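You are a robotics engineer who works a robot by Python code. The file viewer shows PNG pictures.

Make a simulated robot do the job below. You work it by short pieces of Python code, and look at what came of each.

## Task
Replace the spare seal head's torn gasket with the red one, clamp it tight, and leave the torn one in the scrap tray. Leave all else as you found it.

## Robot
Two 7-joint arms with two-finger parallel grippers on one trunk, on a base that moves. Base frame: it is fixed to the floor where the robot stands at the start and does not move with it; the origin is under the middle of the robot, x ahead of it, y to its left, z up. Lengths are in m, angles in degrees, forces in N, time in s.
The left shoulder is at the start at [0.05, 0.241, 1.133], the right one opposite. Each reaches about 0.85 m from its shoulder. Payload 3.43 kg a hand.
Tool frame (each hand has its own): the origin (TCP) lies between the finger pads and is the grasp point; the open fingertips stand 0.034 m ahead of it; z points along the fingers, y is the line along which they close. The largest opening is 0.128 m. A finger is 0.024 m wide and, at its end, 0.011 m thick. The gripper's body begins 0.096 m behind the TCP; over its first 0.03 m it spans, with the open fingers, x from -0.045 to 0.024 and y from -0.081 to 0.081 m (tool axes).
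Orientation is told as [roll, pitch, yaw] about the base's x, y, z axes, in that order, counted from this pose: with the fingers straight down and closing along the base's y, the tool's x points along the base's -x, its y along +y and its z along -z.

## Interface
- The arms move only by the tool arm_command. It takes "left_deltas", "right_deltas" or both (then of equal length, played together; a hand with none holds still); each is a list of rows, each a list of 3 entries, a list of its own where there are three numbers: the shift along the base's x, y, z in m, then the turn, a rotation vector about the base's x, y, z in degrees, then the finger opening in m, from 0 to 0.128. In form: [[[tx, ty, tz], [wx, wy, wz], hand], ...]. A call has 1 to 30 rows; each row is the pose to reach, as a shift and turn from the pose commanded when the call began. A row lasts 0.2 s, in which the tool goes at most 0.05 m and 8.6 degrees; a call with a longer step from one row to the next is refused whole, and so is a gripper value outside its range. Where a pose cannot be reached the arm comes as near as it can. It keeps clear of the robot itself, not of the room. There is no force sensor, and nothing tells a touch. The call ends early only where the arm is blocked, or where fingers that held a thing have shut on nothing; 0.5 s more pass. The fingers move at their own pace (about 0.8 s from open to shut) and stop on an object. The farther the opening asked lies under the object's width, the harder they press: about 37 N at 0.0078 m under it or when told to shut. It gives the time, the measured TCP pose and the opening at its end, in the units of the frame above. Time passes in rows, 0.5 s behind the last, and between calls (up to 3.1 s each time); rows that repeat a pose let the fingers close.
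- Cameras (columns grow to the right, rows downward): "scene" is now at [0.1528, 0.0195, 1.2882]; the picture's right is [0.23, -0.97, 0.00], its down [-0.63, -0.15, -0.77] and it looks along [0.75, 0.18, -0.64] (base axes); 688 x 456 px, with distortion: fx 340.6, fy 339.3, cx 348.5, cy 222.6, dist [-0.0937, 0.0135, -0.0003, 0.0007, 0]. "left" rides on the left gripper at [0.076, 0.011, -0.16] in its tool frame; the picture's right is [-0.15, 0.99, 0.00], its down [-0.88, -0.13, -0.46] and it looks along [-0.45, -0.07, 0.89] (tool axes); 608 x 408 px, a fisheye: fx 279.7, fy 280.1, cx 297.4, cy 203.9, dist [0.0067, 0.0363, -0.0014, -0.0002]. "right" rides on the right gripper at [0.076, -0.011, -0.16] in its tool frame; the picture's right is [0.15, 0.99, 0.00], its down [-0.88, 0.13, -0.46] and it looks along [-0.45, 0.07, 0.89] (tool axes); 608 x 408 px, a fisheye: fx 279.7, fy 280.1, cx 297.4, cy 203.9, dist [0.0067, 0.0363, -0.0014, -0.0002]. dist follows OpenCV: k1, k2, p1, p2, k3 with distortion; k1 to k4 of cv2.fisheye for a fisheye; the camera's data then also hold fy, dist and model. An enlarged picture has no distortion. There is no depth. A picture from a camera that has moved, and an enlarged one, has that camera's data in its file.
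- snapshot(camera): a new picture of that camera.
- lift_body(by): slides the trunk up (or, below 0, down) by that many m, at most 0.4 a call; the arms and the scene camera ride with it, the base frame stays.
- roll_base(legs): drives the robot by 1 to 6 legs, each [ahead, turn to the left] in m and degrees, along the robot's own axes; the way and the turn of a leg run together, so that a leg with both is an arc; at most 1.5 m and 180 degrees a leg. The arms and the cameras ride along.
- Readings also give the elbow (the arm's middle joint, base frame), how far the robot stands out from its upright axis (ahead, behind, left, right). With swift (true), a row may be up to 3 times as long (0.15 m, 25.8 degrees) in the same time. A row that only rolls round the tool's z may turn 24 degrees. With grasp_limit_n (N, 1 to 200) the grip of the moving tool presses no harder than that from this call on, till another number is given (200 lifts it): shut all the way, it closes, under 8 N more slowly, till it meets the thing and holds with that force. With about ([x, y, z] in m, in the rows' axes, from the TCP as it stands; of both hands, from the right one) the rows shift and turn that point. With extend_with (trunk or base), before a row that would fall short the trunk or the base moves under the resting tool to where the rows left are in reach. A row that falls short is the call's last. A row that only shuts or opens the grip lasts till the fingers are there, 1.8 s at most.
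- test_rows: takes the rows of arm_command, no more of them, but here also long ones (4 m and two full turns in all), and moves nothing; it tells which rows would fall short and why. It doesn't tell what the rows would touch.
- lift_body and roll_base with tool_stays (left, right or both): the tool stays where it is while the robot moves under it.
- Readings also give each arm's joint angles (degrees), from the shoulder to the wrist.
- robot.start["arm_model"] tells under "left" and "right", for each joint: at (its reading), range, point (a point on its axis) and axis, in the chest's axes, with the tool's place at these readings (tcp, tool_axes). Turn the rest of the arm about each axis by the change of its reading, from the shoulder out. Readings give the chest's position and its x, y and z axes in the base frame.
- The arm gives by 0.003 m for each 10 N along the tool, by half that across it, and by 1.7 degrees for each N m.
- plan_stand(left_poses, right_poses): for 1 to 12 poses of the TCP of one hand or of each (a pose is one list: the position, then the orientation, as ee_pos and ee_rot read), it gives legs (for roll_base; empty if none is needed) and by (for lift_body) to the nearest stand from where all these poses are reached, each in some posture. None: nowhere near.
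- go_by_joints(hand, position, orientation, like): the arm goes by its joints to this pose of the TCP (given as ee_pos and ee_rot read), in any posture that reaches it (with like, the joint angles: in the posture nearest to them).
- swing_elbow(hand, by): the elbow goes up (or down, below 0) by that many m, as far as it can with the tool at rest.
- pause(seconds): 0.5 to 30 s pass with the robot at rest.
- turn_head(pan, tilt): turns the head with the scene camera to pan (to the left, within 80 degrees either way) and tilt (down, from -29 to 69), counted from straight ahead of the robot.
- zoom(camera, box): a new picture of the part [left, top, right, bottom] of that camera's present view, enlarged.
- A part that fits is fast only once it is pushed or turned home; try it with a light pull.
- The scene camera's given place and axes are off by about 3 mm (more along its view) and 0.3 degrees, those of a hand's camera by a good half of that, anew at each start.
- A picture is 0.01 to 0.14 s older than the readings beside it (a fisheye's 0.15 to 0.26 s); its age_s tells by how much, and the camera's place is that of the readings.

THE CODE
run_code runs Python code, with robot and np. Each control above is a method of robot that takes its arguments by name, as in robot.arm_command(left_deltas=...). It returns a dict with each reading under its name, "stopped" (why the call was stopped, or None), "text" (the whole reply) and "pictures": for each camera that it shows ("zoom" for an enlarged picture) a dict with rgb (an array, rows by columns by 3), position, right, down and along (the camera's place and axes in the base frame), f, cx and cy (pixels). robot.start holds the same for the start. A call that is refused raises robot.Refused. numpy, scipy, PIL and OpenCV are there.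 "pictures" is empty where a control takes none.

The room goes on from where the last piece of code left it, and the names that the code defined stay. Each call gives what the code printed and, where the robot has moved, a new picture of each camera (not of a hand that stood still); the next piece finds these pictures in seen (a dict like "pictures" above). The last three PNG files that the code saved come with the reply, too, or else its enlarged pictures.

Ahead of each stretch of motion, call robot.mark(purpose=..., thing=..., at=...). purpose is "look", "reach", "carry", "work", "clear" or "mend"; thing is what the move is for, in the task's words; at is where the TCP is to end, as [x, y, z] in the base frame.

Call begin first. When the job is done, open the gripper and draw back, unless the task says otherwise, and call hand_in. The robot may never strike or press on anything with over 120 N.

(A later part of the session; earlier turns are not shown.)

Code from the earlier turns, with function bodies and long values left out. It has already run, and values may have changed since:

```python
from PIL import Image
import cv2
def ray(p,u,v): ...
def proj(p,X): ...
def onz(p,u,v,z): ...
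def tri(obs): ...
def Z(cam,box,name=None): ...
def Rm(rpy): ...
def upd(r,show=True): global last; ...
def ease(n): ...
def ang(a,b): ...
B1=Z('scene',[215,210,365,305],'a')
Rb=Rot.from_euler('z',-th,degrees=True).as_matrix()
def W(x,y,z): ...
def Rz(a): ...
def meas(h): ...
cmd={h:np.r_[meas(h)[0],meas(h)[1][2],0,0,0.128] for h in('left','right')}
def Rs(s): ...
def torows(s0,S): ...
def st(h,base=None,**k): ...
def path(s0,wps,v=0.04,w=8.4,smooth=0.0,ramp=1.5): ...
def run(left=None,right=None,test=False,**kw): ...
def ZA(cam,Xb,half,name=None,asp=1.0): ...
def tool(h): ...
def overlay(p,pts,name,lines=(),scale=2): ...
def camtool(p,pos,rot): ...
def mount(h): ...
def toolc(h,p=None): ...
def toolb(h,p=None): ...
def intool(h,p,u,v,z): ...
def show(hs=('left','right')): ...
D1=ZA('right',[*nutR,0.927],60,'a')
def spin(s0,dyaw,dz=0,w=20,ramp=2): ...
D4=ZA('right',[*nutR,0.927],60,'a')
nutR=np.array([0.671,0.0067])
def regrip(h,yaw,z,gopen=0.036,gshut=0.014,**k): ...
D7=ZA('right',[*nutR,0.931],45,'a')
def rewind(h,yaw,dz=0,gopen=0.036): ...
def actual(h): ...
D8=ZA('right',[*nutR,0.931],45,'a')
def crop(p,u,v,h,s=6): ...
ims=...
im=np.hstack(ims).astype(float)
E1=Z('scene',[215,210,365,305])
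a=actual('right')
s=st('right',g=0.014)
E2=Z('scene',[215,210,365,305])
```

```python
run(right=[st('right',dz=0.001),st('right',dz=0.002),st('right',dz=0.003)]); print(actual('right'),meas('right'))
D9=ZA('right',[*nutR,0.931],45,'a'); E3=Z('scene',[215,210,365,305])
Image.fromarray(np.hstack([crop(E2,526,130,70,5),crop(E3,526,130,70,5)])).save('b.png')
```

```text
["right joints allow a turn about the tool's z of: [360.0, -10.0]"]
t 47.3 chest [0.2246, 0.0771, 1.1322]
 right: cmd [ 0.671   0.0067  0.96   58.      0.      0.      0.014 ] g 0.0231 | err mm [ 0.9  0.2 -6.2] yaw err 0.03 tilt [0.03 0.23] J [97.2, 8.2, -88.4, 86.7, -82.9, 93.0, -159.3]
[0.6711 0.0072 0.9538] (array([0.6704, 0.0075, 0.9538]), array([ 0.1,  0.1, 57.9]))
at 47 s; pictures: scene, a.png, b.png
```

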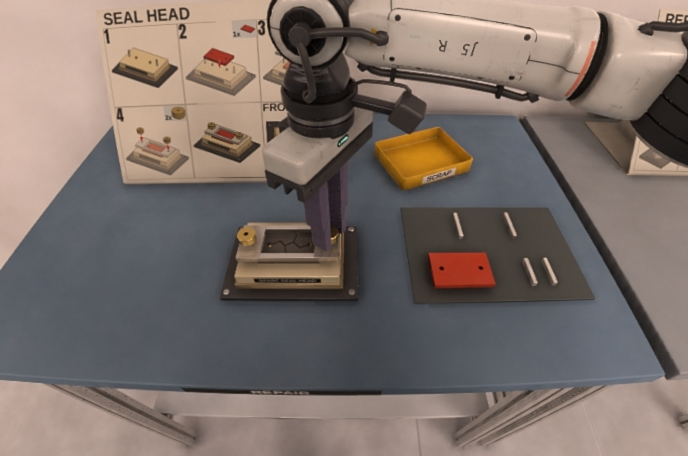

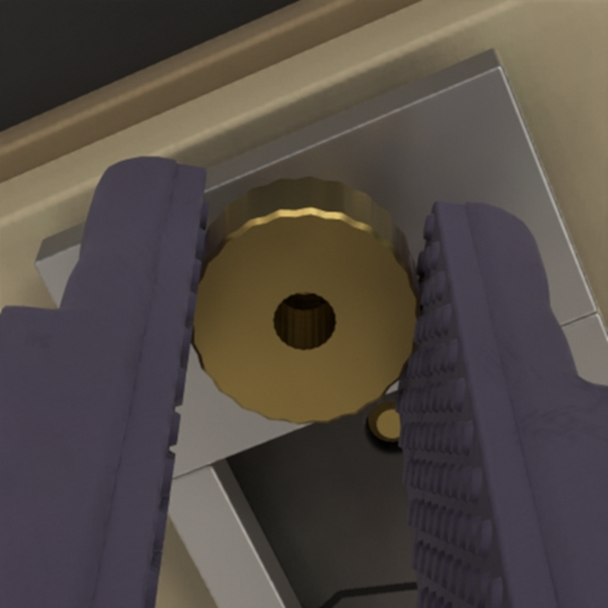

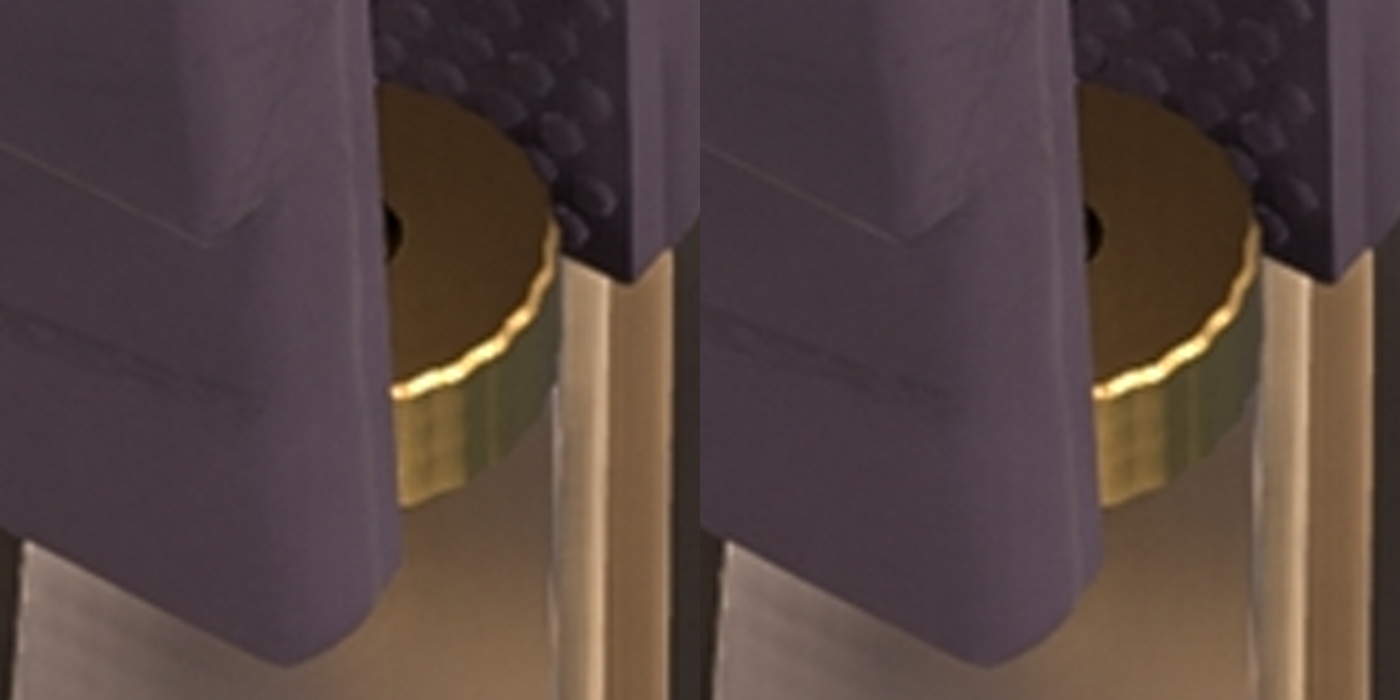

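```python
def rewind(h,yaw,dz=0,gopen=0.036):
    s=st(h,g=gopen,dz=dz); return [s]+spin(s,yaw-s[3],0,w=23,ramp=1.5)
run(right=rewind('right',-264,-0.007)); a=actual('right'); print(a)
s=st('right',g=0.014)
run(right=[s]+spin(s,322,0.0035)); print(actual('right'),meas('right'))
D9=ZA('right',[*nutR,0.931],45,'a'); E4=Z('scene',[215,210,365,305])
Image.fromarray(np.hstack([crop(E3,526,130,70,5),crop(E4,526,130,70,5)])).save('b.png')
```

```text
["right joints allow a turn about the tool's z of: [40.0, -330.0]"]
t 51.2 chest [0.2233, 0.0773, 1.131]
 right: cmd [   0.671     0.0067    0.953  -264.        0.        0.        0.036 ] g 0.0365 | err mm [-0.5 -0.6 -1.5] yaw err -0.14 tilt [ 0.07 -0.16] J [114.8, 5.5, -110.0, 87.1, -63.7, 75.4, 157.8]
[0.67   0.0069 0.9523]
["right joints allow a turn about the tool's z of: [360.0, -10.0]"]
t 56.0 chest [0.2235, 0.0774, 1.1314]
 right: cmd [ 0.671   0.0067  0.9565 58.      0.      0.      0.014 ] g 0.0238 | err mm [-0.7  0.8 -1.1] yaw err 0.23 tilt [0.12 0.23] J [96.9, 8.3, -87.7, 86.5, -83.1, 93.6, -159.6]
[0.6708 0.007  0.9554] (array([0.6712, 0.0066, 0.9554]), array([ 0.3,  0.1, 58.1]))
at 56 s; pictures: scene, a.png, b.png
```

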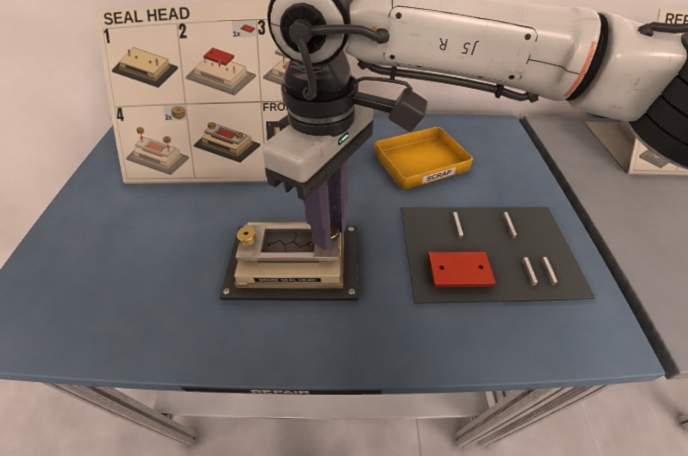

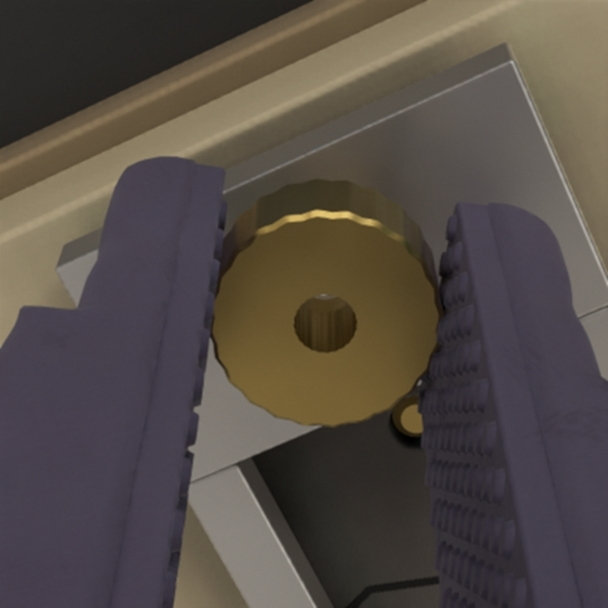

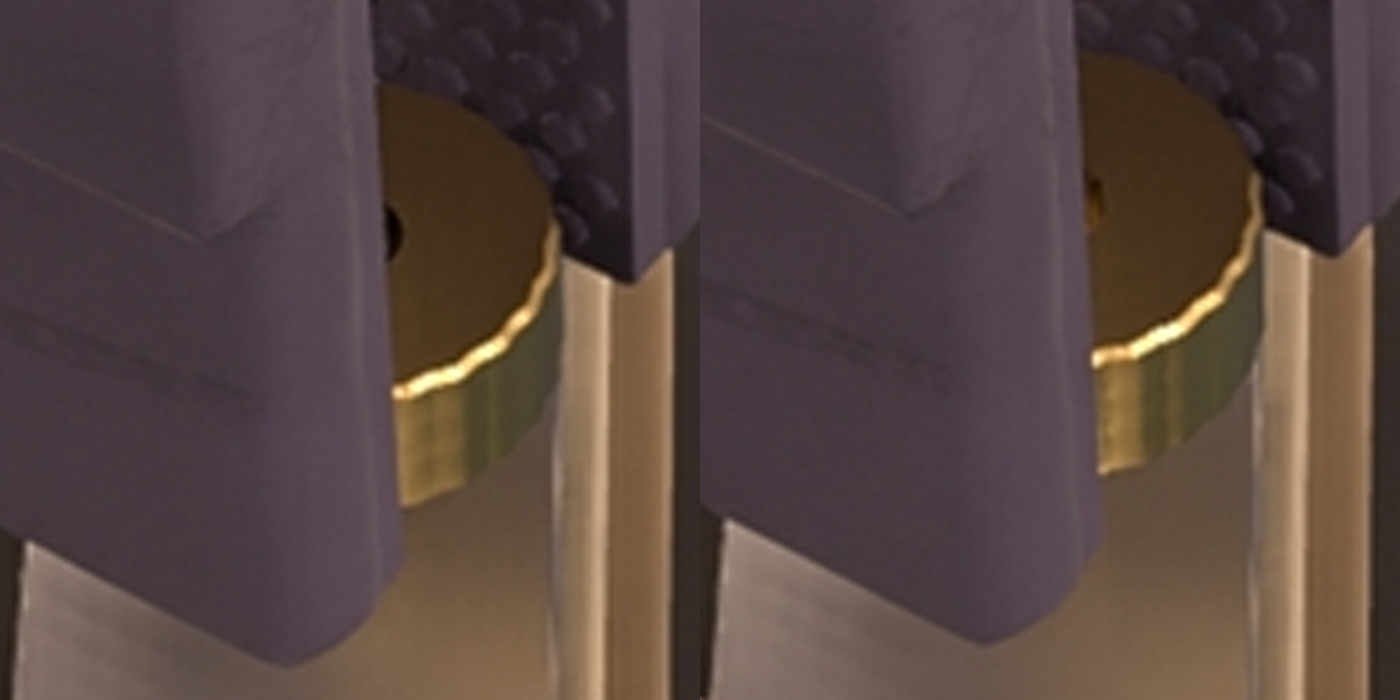

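```python
print('nut in tool',intool('right',D9,325,323,0.022))
G1=Z('scene',[392,195,602,312],'a')
G2=ZA('left',[.66,-.17,.87],45,'b')
G3=Z('right',[80,0,330,110],'c')
PL=path(cmd['left'],[st('left',x=0.6703,y=0.119,z=0.98,yaw=-235,g=0.05)],ramp=1,w=8.5);print(len(PL))
run(left=PL+[st('left',base=PL[-1],z=.948,yaw=a) for a in (-250,-260,-270,-280)],test=True)
run(left=PL[::2]+[st('left',base=PL[-1],z=.948,yaw=a) for a in np.linspace(-235,100,15)],test=True)
```

```text
nut in tool [0.     0.0005 0.022 ]
29
left hand would fall short: row 27, 28, 29, 30 (row 27: the arm would meet the other arm; short by 0.033 m and 16.0 degrees; another posture of the arm reaches the last pose; with extend_with the robot looks for a place from which the rows are in reach)
every row is in reach
at 56 s; pictures: scene, a.png, b.png, c.png
```

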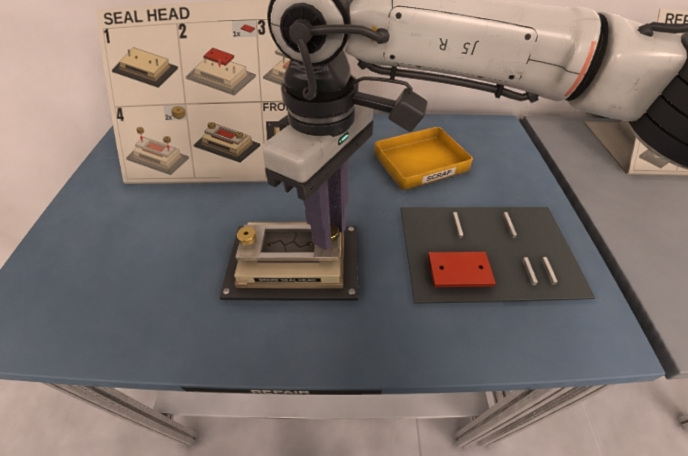

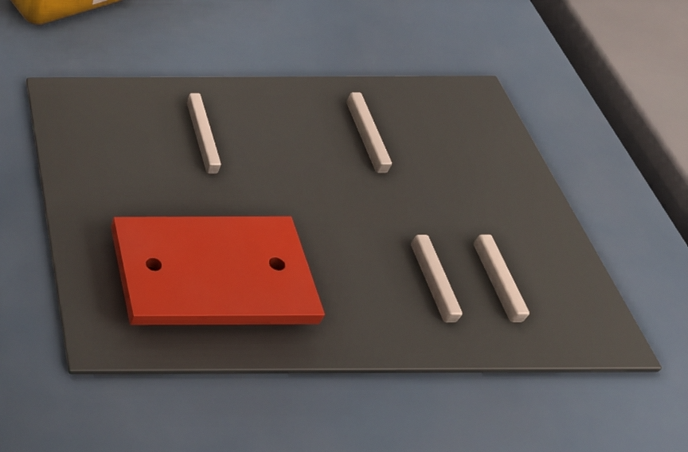

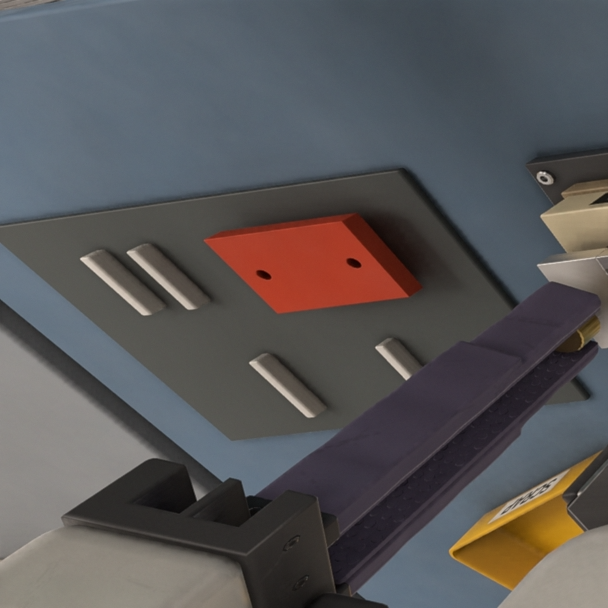

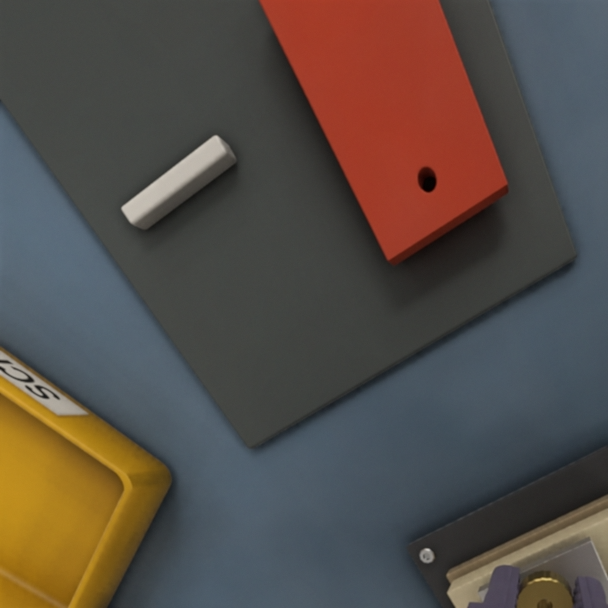

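```python
nutR=np.array([0.6707,0.0070])
o,d=ray(B1,526,112.5); X=Rb.T@np.r_[nutR,0.9274]; dS=(X-o)-d*((X-o)@d); print(Rb@dS)
def cs(p): return {**p,'position':p['position']+dS}
G1c=cs(G1)
for n,o in dict(matBL=[(G1c,26,77),(G3,251,445)],matFL=[(G1c,69,369),(G3,577,256)],holeL=[(G1c,153.5,264),(G3,427.5,179.5)],redFL=[(G1c,129,316),(G3,508,185)],redBL=[(G1c,113,217),(G3,391,262)],
  railA0=[(G1c,213,165),(G3,223,144)],railA1=[(G1c,194,94),(G3,128,216)]).items():
    X,e=tri(o); print(n,Rb@X,e)
print('nutL',Rb@onz(cs(B1),149,114,.9274))
for n,(u,v,z) in dict(FR=(567,223,.912),FL=(101,225,.912),BR=(568,74,.912),BL=(140,76,.912),pinL=(257,163.5,.905),pinR=(439,162.5,.905)).items(): print(n,Rb@onz(cs(B1),u,v,z))
for n,(u,v,z) in dict(B0=(384,164,.87),B1=(355,93,.87),holeR=(277.5,264,.877)).items(): print(n,Rb@onz(G1c,u,v,z))
```

```text
[-0.0044 -0.0023 -0.0039]
matBL [ 0.7832 -0.1058  0.8624] [0.0006, 0.0006]
matFL [ 0.6036 -0.1082  0.8639] [0.0016, 0.0016]
holeL [ 0.6498 -0.1505  0.8769] [0.0013, 0.0013]
redFL [ 0.6221 -0.1355  0.8777] [0.0023, 0.0023]
redBL [ 0.6763 -0.1354  0.8768] [0.0004, 0.0004]
railA0 [ 0.7188 -0.1959  0.8647] [0.0013, 0.0013]
railA1 [ 0.7727 -0.1978  0.86  ] [0.0004, 0.0004]
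nutL [0.6701 0.1177 0.9274]
FR [ 0.6419 -0.0053  0.912 ]
FL [0.6412 0.1292 0.912 ]
BR [ 0.6995 -0.0044  0.912 ]
BL [0.6986 0.1298 0.912 ]
pinL [0.6693 0.0897 0.905 ]
pinR [0.6697 0.0344 0.905 ]
B0 [ 0.7144 -0.2782  0.87  ]
B1 [ 0.7636 -0.2791  0.87  ]
holeR [ 0.6494 -0.2055  0.877 ]
at 56 s; pictures: none, as the robot has not moved
```

```python
nutL=np.array([0.6701,0.1177]); parkR=np.array([0.722,-0.128])
s0=cmd['right'].copy()
PR=path(s0,[st('right',z=0.995),st('right',x=parkR[0],y=parkR[1],z=0.985,yaw=45),st('right',x=parkR[0],y=parkR[1],z=0.91,yaw=45)],v=0.022,smooth=1.0)
PR+=path(PR[-1],[st(None,base=PR[-1],z=0.9)],v=0.005,ramp=1)
PL=path(cmd['left'],[st('left',x=nutL[0],y=nutL[1],z=0.978,yaw=-238,g=0.05)],ramp=1.5,w=8.55);print(len(PR),len(PL))
run(left=PL,right=PR,test=True)
run(left=PL[::2]+[st('left',base=PL[-1],z=.948,yaw=a) for a in (-240,-250,-260,-270,-280)],right=PR[::2]+PR[-1:],test=True)
run(left=PL[::2]+[st('left',base=PL[-1],z=.948,yaw=a) for a in np.linspace(-235,125,13)],right=PR[::2]+PR[-1:],test=True)
```

```text
17 30
every row is in reach
left hand would fall short: row 17, 18, 19, 20 (row 17: joint 1, 2, 7 at its end (1 is at the shoulder); short by 0.002 m and 10.0 degrees; another posture of the arm reaches the last pose; with extend_with the robot looks for a place from which the rows are in reach)
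left hand would fall short: row 28 (row 28: joint 1, 2, 7 at its end (1 is at the shoulder); short by 0.001 m and 18.0 degrees; another posture of the arm reaches the last pose; with extend_with the robot looks for a place from which the rows are in reach)
at 56 s; pictures: scene
```

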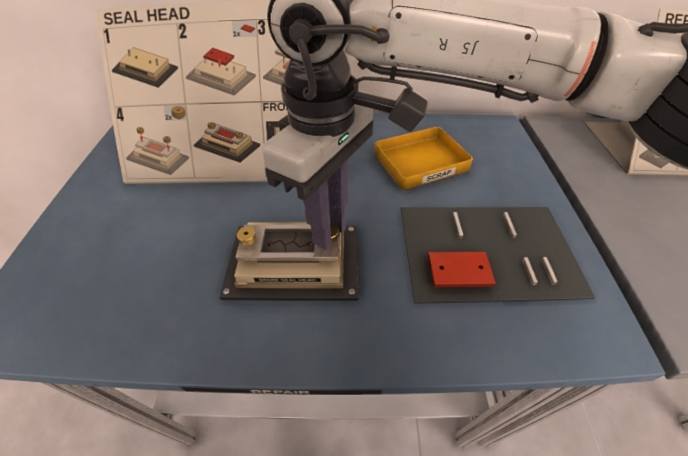

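```python
PL=path(cmd['left'],[st('left',x=nutL[0],y=nutL[1],z=0.978,yaw=-226,g=0.05)],ramp=2.5,w=8.55);print(len(PL))
robot.mark(purpose='carry',thing='right thumb nut',at=W(*parkR,0.9))
run(left=PL,right=PR); print(actual('right'),actual('left'))
H1=ZA('left',[*nutL,0.93],60,'a'); H2=ZA('scene',[*parkR,0.875],57,'b',.66); H3=ZA('right',[*parkR,0.878],45,'c')
```

```text
29
["left joints allow a turn about the tool's z of: [10.0, -330.0]", "right joints allow a turn about the tool's z of: [330.0, -10.0]"]
t 62.2 chest [0.223, 0.0772, 1.1313]
 left: cmd [   0.6701    0.1177    0.978  -226.        0.        0.        0.05  ] g 0.0522 | err mm [-1.6 -3.7  0.8] yaw err 0.08 tilt [0.13 0.01] J [-63.0, 146.8, 71.4, 103.9, 111.1, -82.2, -160.2]
 right: cmd [ 0.722 -0.128  0.9   45.     0.     0.     0.014] g 0.0238 | err mm [-1.1  0.9  1. ] yaw err -0.16 tilt [-0.02  0.08] J [91.5, 27.9, -91.0, 91.2, -88.6, 89.7, -161.7]
[ 0.721  -0.1269  0.9017] [0.6689 0.1142 0.979 ]
at 62 s; pictures: scene, right, left, a.png, b.png, c.png
```

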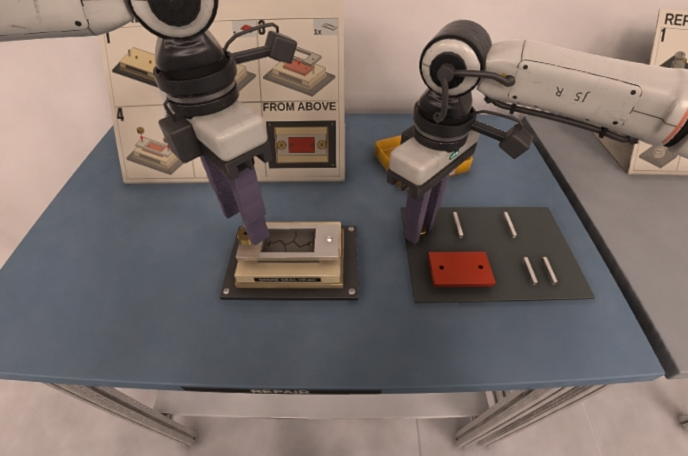

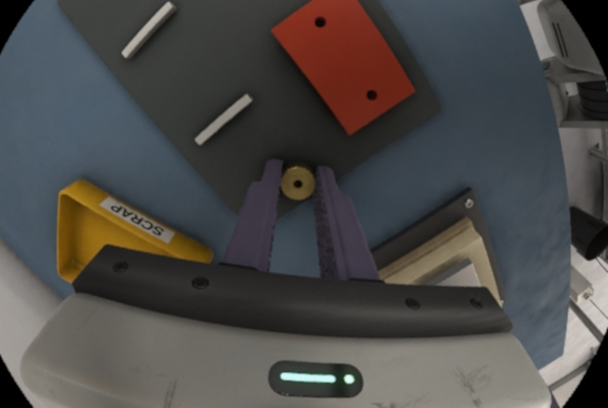

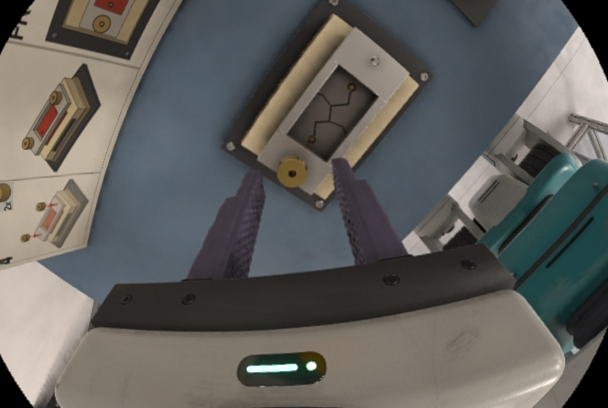

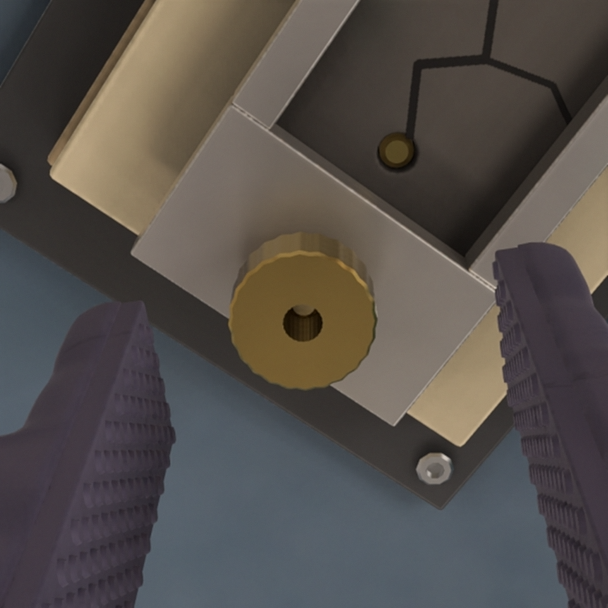

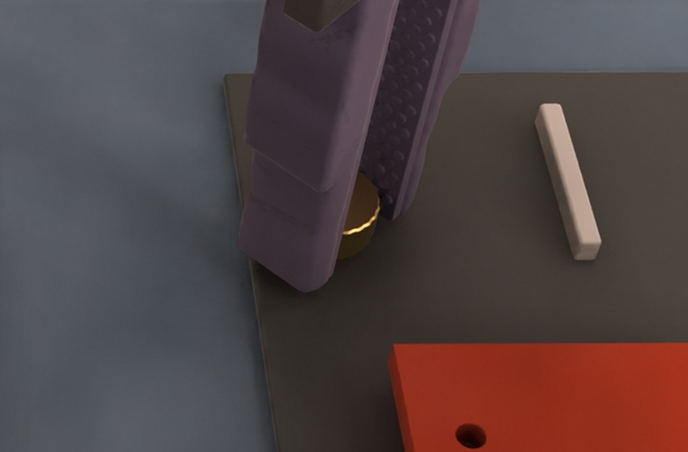

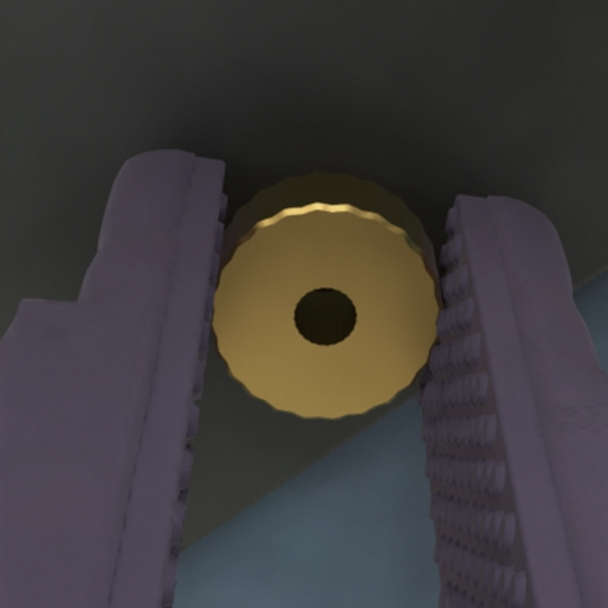

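```python
print([intool('left',H1,u,v,.034) for u,v in[(143,303),(497,250),(174,435)]])
print('nut in tool',intool('left',H1,302.5,323.5,0.979-.9274),'world',Rb@onz(H1,302.5,323.5,.9274))
H4=ZA('scene',[*nutR,0.915],57,'a',.66); H5=ZA('left',[*nutR,0.915],50,'b')
```

```text
[array([ 0.0098, -0.0272,  0.034 ]), array([0.0103, 0.0268, 0.034 ]), array([-0.0128, -0.0269,  0.034 ])]
nut in tool [-0.0037 -0.005   0.0516] world [0.6696 0.1202 0.9274]
at 62 s; pictures: a.png, b.png
```

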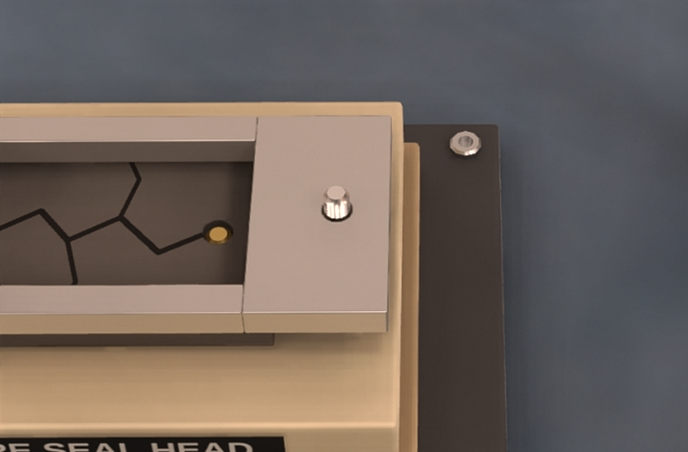

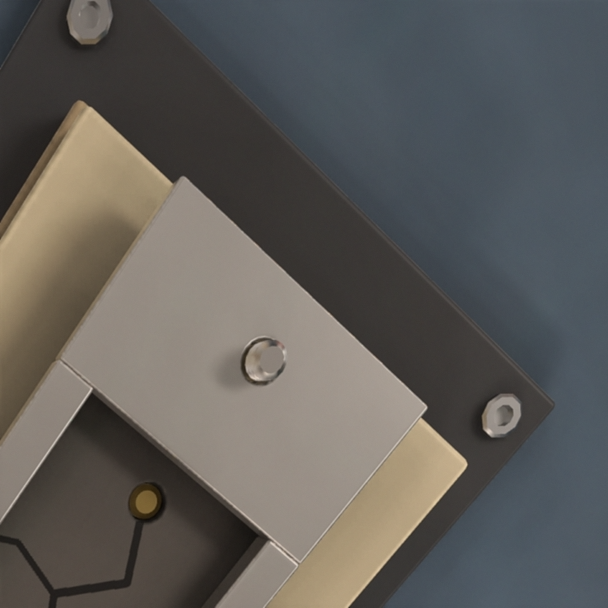

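```python
T,R=toolc('left'); print(Rb@(T+R@np.array([-.0023,-.0048,.0516])))
cmd['left'][:3]=actual('left')
nutL=np.array([0.6703,0.1192])
PL=path(cmd['left'],[st('left',x=nutL[0],y=nutL[1],z=0.9492,g=0.04)],v=0.015)
PR=[st('right',dz=-0.001),st('right',dz=-0.002)]
robot.mark(purpose='reach',thing='left thumb nut',at=W(*nutL,0.949))
run(left=PL,right=PR); print(actual('right'),actual('left'))
H1=ZA('left',[*nutL,0.928],50,'a'); H2=ZA('scene',[*parkR,0.875],57,'b',.66); H3=ZA('scene',[*nutL,0.925],57,'c',.66)
```

```text
[0.6704 0.1191 0.9273]
["left joints allow a turn about the tool's z of: [10.0, -330.0]", "right joints allow a turn about the tool's z of: [330.0, -10.0]"]
t 63.3 chest [0.2224, 0.0777, 1.1327]
 left: cmd [   0.6703    0.1192    0.9492 -226.        0.        0.        0.04  ] g 0.04 | err mm [-1.   2.4 -0.4] yaw err 0.06 tilt [ 0.13 -0.13] J [-64.5, 146.1, 67.8, 105.4, 108.5, -78.0, -160.3]
 right: cmd [ 0.722 -0.128  0.898 45.     0.     0.     0.014] g 0.0238 | err mm [-1.1  1.   3. ] yaw err -0.17 tilt [-0.01  0.05] J [91.4, 27.9, -91.0, 91.1, -88.7, 89.6, -161.7]
[ 0.721  -0.1268  0.9017] [0.67   0.1218 0.9489]
at 63 s; pictures: scene, left, a.png, b.png, c.png
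```

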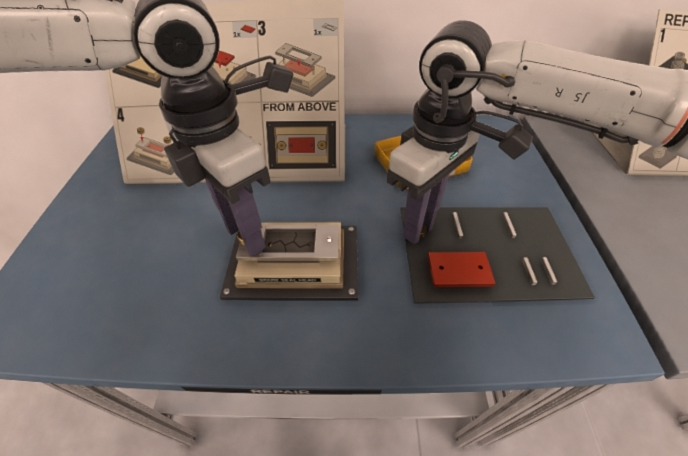

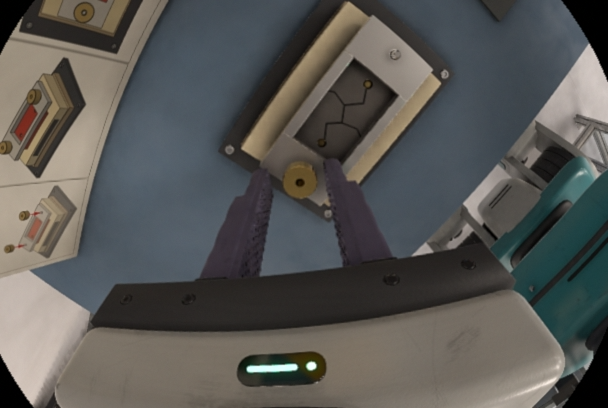

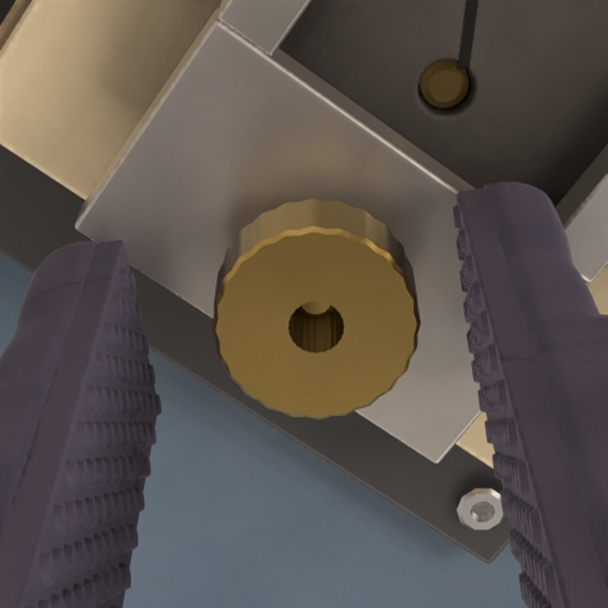

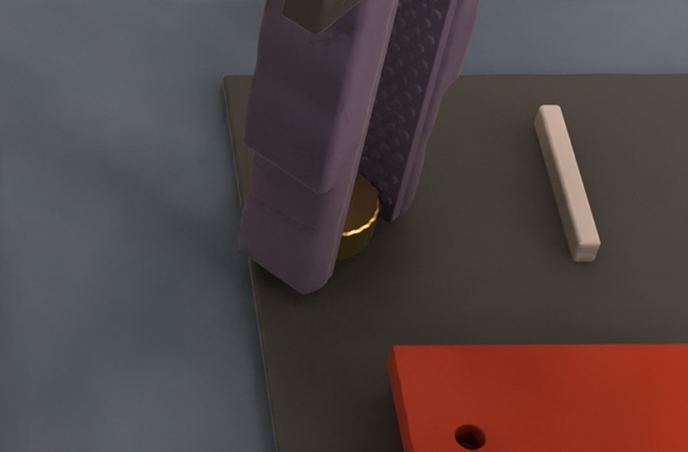

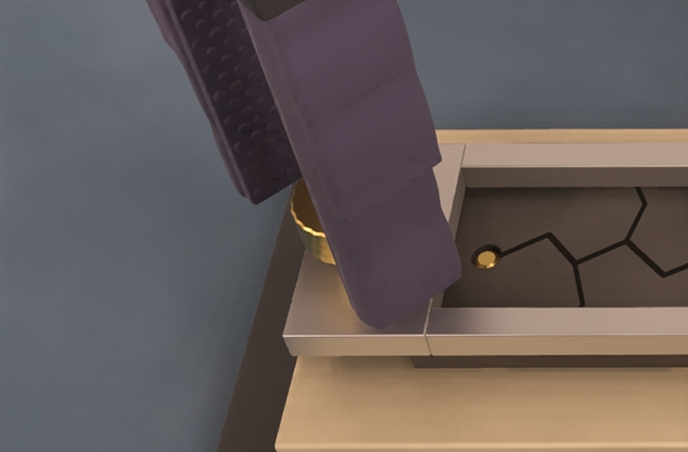

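```python
q=intool('left',H1,316,327,0.9489-.9274); print('nut in tool',q)
T,R=toolc('left'); off=Rb@(R@(q-np.array([-.0014,-.0002,0]))); print(off)
parkR_act=actual('right'); print(parkR_act)
cmd['left'][:2]=actual('left')[:2]
nutL=cmd['left'][:2]+off[:2]; print(nutL)
s1=st('left',x=nutL[0],y=nutL[1],g=0.03); s2=st(None,base=s1,g=0.014)
r1=st('right',z=0.9005); r2=st(None,base=r1,g=0.042)
PR=[r1,r2]+path(r2,[st(None,base=r2,z=0.93),st(None,base=r2,x=0.69,y=-0.165,z=0.985,yaw=-90,g=0.085)],v=0.015,smooth=1.5)
PL=[s1,s2]+spin(s2,322,0.001)
print(len(PL),len(PR))
robot.mark(purpose='work',thing='left thumb nut',at=W(*nutL,0.95))
run(left=PL,right=PR,test=True)
```

```text
nut in tool [0.0001 0.0019 0.0215]
[-0.0004 -0.0025 -0.0215]
[ 0.721  -0.1268  0.9017]
[0.6696 0.1193]
21 21
every row is in reach
at 63 s; pictures: scene
```

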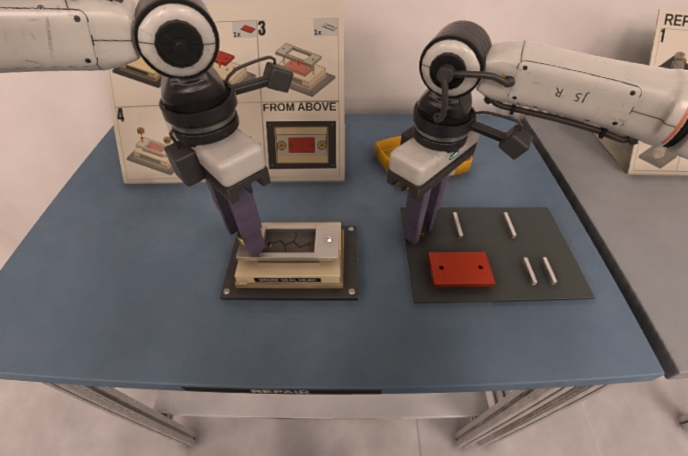

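```python
run(left=PL,right=PR); print(actual('left'),actual('right'))
H1=ZA('left',[*nutL,0.928],45,'a'); H2=ZA('scene',[*parkR,0.875],57,'b',.66); H3=ZA('scene',[*nutL,0.925],57,'c',.66)
```

```text
["left joints allow a turn about the tool's z of: [330.0, -10.0]", "right joints allow a turn about the tool's z of: [200.0, -140.0]"]
t 68.4 chest [0.2238, 0.0774, 1.1314]
 left: cmd [ 0.6696  0.1193  0.9502 96.      0.      0.      0.014 ] g 0.0233 | err mm [ 0.8 -0.6 -0.9] yaw err 0.27 tilt [-0.   -0.04] J [-63.1, 146.9, 66.5, 105.2, 109.8, -77.0, 161.6]
 right: cmd [  0.69   -0.165   0.985 -90.      0.      0.      0.085] g 0.0842 | err mm [-3.3 -1.3 -0.4] yaw err -0.13 tilt [-0.19 -0.27] J [104.0, 36.3, -91.8, 100.5, -78.0, 94.4, -25.5]
[0.671  0.1192 0.9498] [ 0.6868 -0.1654  0.9846]
at 68 s; pictures: scene, right, left, a.png, b.png, c.png
```

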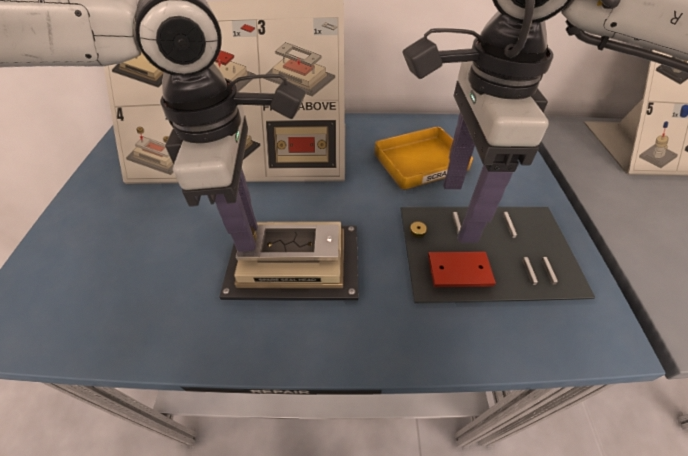

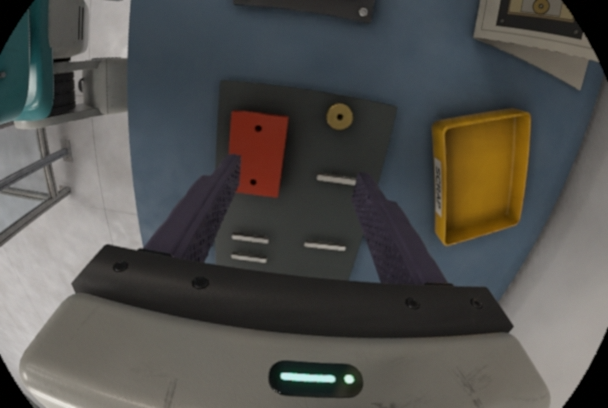

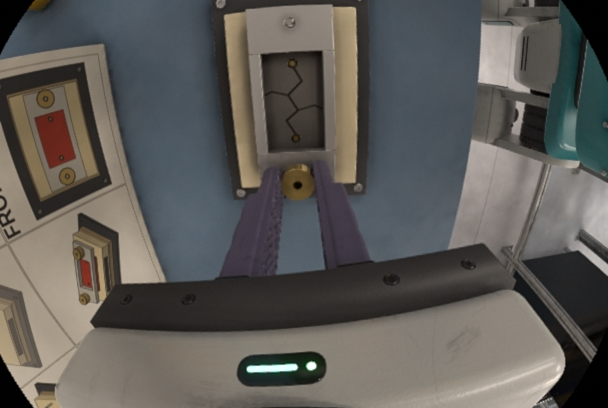

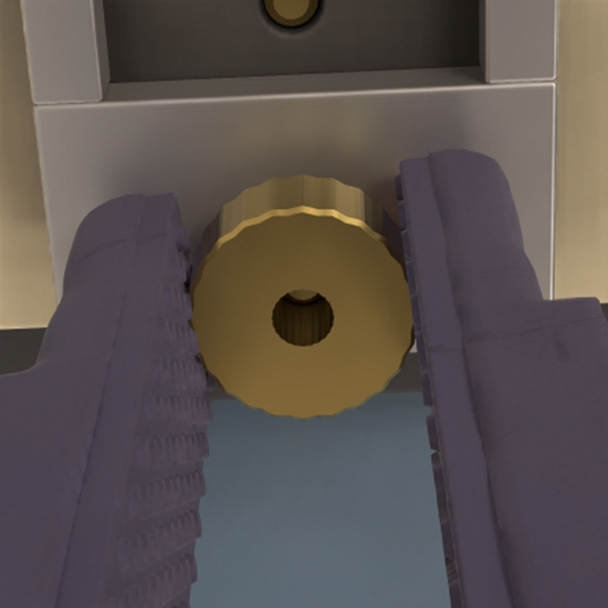

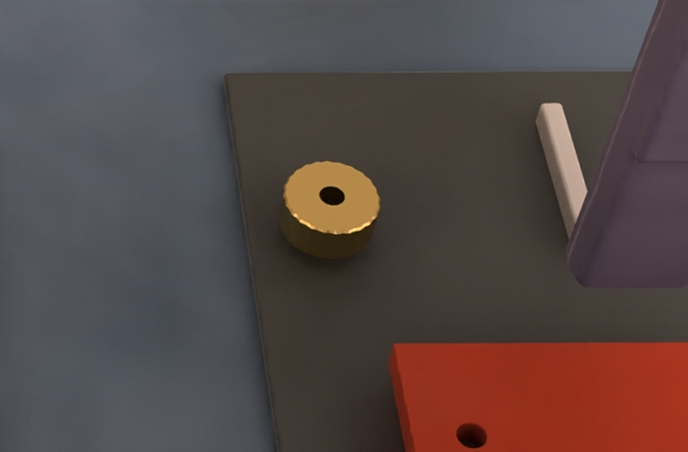

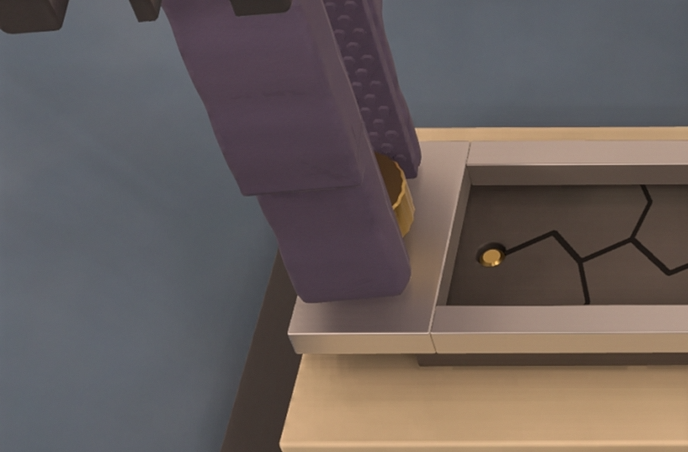

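```python
print('nut in tool',intool('left',H1,303,317,0.0215))
for k in range(2):
    run(left=rewind('left',-229,0))
    s=st('left',g=0.014)
    run(left=[s]+spin(s,328,0.0009 if k==0 else 0.003)); print(actual('left'))
H1=ZA('left',[*nutL,0.930],45,'a'); E5=Z('scene',[215,210,365,305])
Image.fromarray(np.hstack([crop(B1,160,130,70,5),crop(E5,160,130,70,5)])).save('b.png')
```

```text
nut in tool [-0.0014  0.0004  0.0215]
["left joints allow a turn about the tool's z of: [10.0, -330.0]"]
t 72.7 chest [0.2238, 0.077, 1.1318]
 left: cmd [   0.6696    0.1193    0.9502 -229.        0.        0.        0.036 ] g 0.0363 | err mm [ 2.  -0.4  0.3] yaw err 0.15 tilt [ 0.29 -0.08] J [-64.5, 146.8, 68.0, 105.0, 108.8, -78.2, -163.1]
["left joints allow a turn about the tool's z of: [330.0, 0.0]"]
t 77.6 chest [0.2237, 0.077, 1.1317]
 left: cmd [ 0.6696  0.1193  0.9511 99.      0.      0.      0.014 ] g 0.0238 | err mm [ 1.5 -0.9 -0.8] yaw err 0.13 tilt [-0.15 -0.18] J [-63.6, 146.7, 67.1, 105.3, 109.4, -77.3, 164.6]
[0.6708 0.1192 0.9504]
["left joints allow a turn about the tool's z of: [10.0, -330.0]"]
t 81.7 chest [0.2238, 0.0771, 1.1313]
 left: cmd [   0.6696    0.1193    0.9511 -229.        0.        0.        0.036 ] g 0.0356 | err mm [ 0.1  1.2 -0.4] yaw err 0.04 tilt [ 0.13 -0.14] J [-64.6, 146.4, 68.5, 105.3, 108.6, -78.4, -162.9]
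["left joints allow a turn about the tool's z of: [330.0, 0.0]"]
t 86.3 chest [0.2236, 0.0774, 1.1316]
 left: cmd [ 0.6696  0.1193  0.9541 99.      0.      0.      0.014 ] g 0.0235 | err mm [ 1.2 -1.  -3.1] yaw err 0.26 tilt [-0.03  0.05] J [-64.3, 146.7, 68.1, 105.0, 109.2, -78.3, 164.9]
[0.6705 0.1187 0.951 ]
at 86 s; pictures: scene, left, a.png, b.png
```

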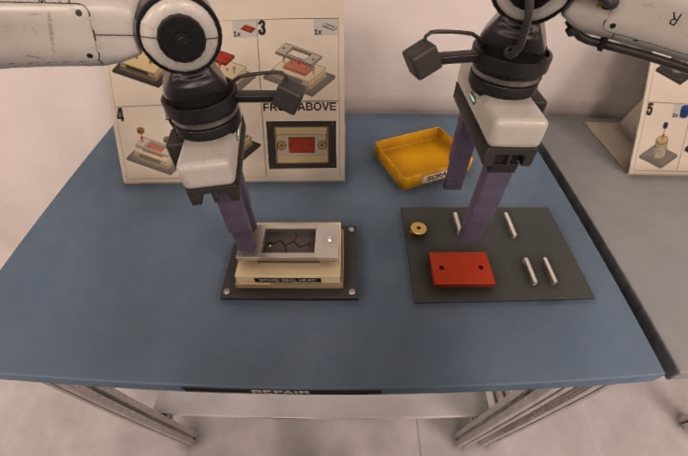

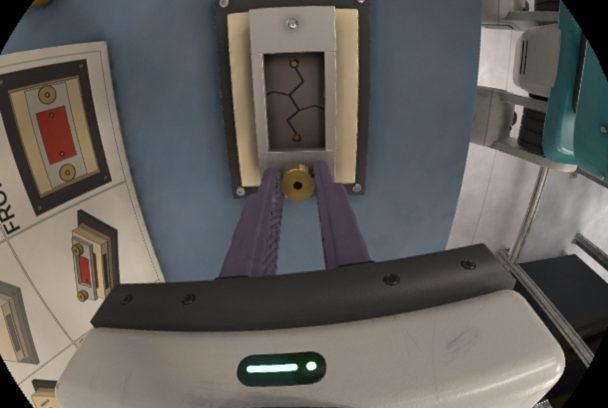

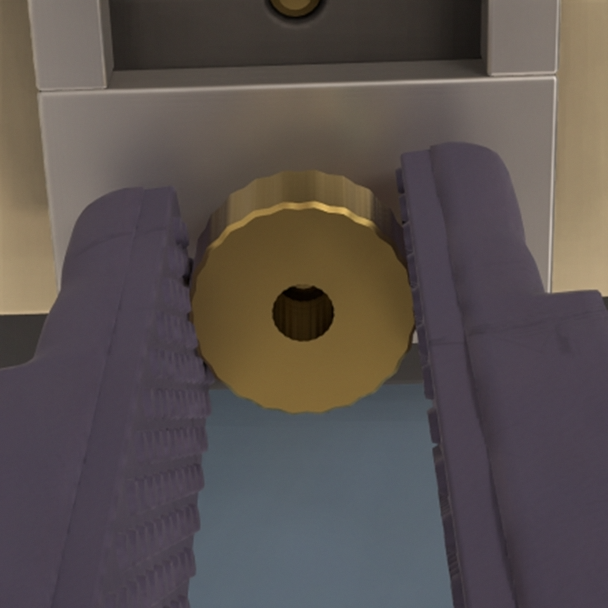

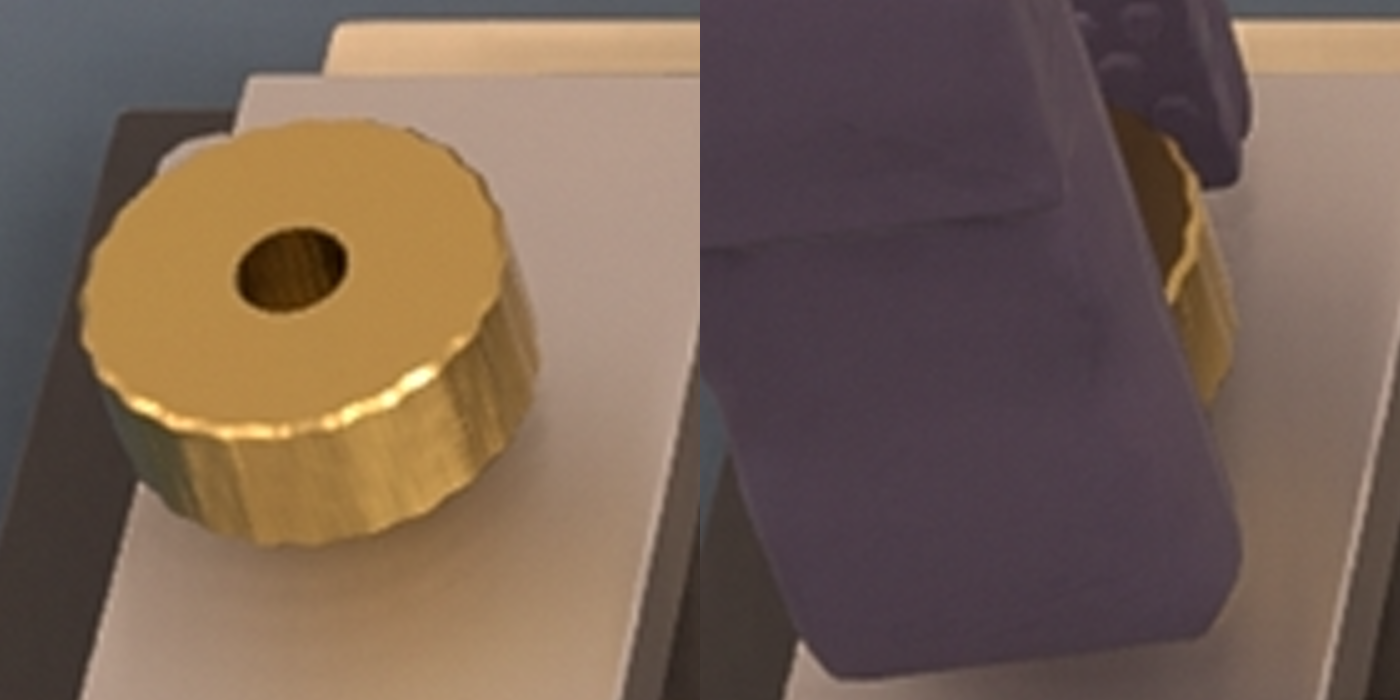

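```python
run(left=rewind('left',-229,-0.0025))
s=st('left',g=0.014)
run(left=[s]+spin(s,328,0.003)); print(actual('left'))
H1=ZA('left',[*nutL,0.930],45,'a'); E6=Z('scene',[215,210,365,305])
Image.fromarray(np.hstack([crop(E5,160,130,70,5),crop(E6,160,130,70,5)])).save('b.png')
```

```text
["left joints allow a turn about the tool's z of: [10.0, -330.0]"]
t 90.0 chest [0.2239, 0.077, 1.1314]
 left: cmd [   0.6696    0.1193    0.9516 -229.        0.        0.        0.036 ] g 0.0353 | err mm [ 2.7 -0.5  0. ] yaw err -0.14 tilt [-0.04  0.06] J [-65.7, 146.2, 69.7, 104.9, 108.1, -79.4, -163.2]
["left joints allow a turn about the tool's z of: [330.0, 0.0]"]
t 94.8 chest [0.223, 0.0785, 1.1318]
 left: cmd [ 0.6696  0.1193  0.9546 99.      0.      0.      0.014 ] g 0.0236 | err mm [ 1.7  0.7 -3.8] yaw err 0.1 tilt [-0.22  0.16] J [-63.9, 146.8, 67.6, 104.8, 109.7, -77.9, 164.3]
[0.6711 0.1195 0.9508]
at 95 s; pictures: scene, a.png, b.png
```

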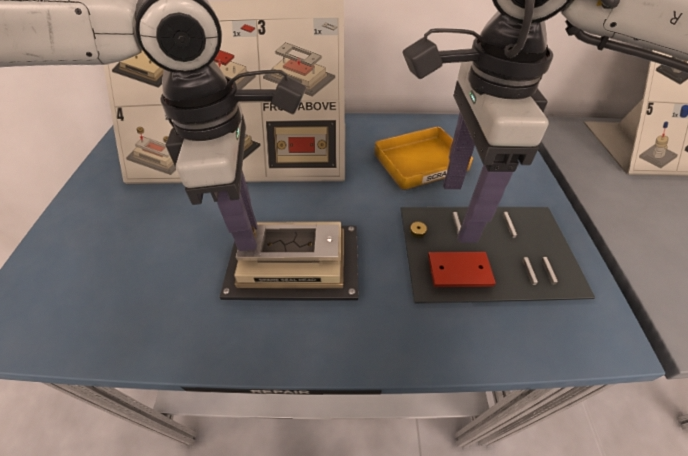

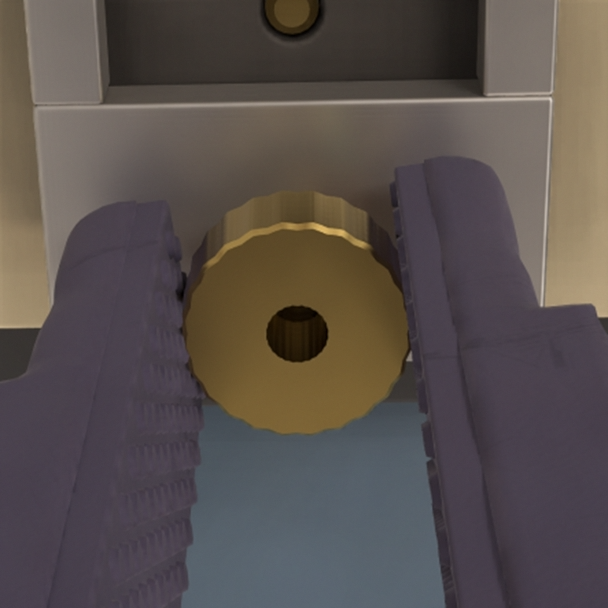

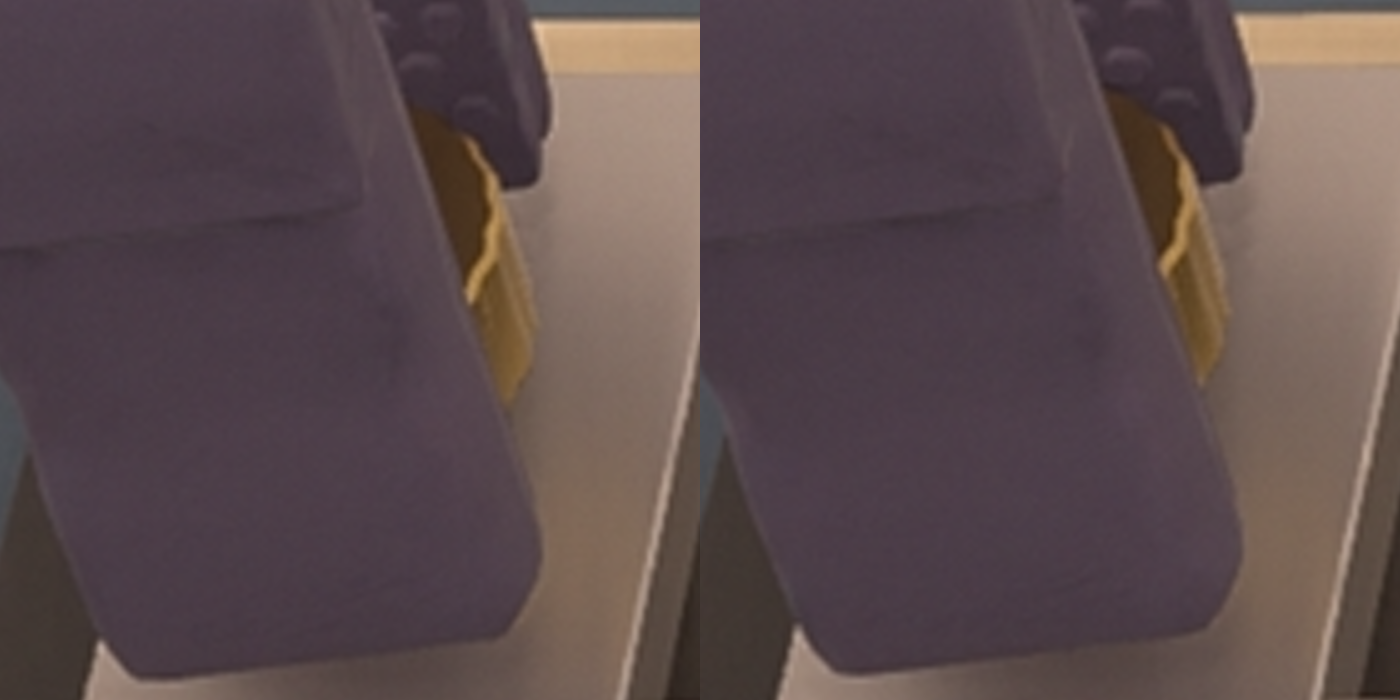

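```python
run(left=rewind('left',-229,-0.0015))
s=st('left',g=0.014)
run(left=[s]+spin(s,328,0.0035)); print(actual('left'))
H1=ZA('left',[*nutL,0.933],45,'a'); E7=Z('scene',[215,210,365,305])
Image.fromarray(np.hstack([crop(E6,160,130,70,5),crop(E7,160,130,70,5)])).save('b.png')
```

```text
["left joints allow a turn about the tool's z of: [10.0, -330.0]"]
t 98.6 chest [0.2232, 0.0785, 1.1314]
 left: cmd [   0.6696    0.1193    0.9531 -229.        0.        0.        0.036 ] g 0.0357 | err mm [ 0.1 -0.3 -0.5] yaw err 0.06 tilt [ 0.16 -0.08] J [-64.8, 146.5, 69.0, 105.1, 108.7, -79.1, -163.1]
["left joints allow a turn about the tool's z of: [330.0, 0.0]"]
t 103.8 chest [0.2237, 0.079, 1.1329]
 left: cmd [ 0.6696  0.1193  0.9566 99.      0.      0.      0.014 ] g 0.0238 | err mm [ 0.2  0.2 -0.7] yaw err 0.03 tilt [0.03 0.26] J [-63.8, 146.7, 68.1, 104.6, 109.9, -78.6, 164.2]
[0.6703 0.1196 0.956 ]
at 104 s; pictures: scene, left, a.png, b.png
```

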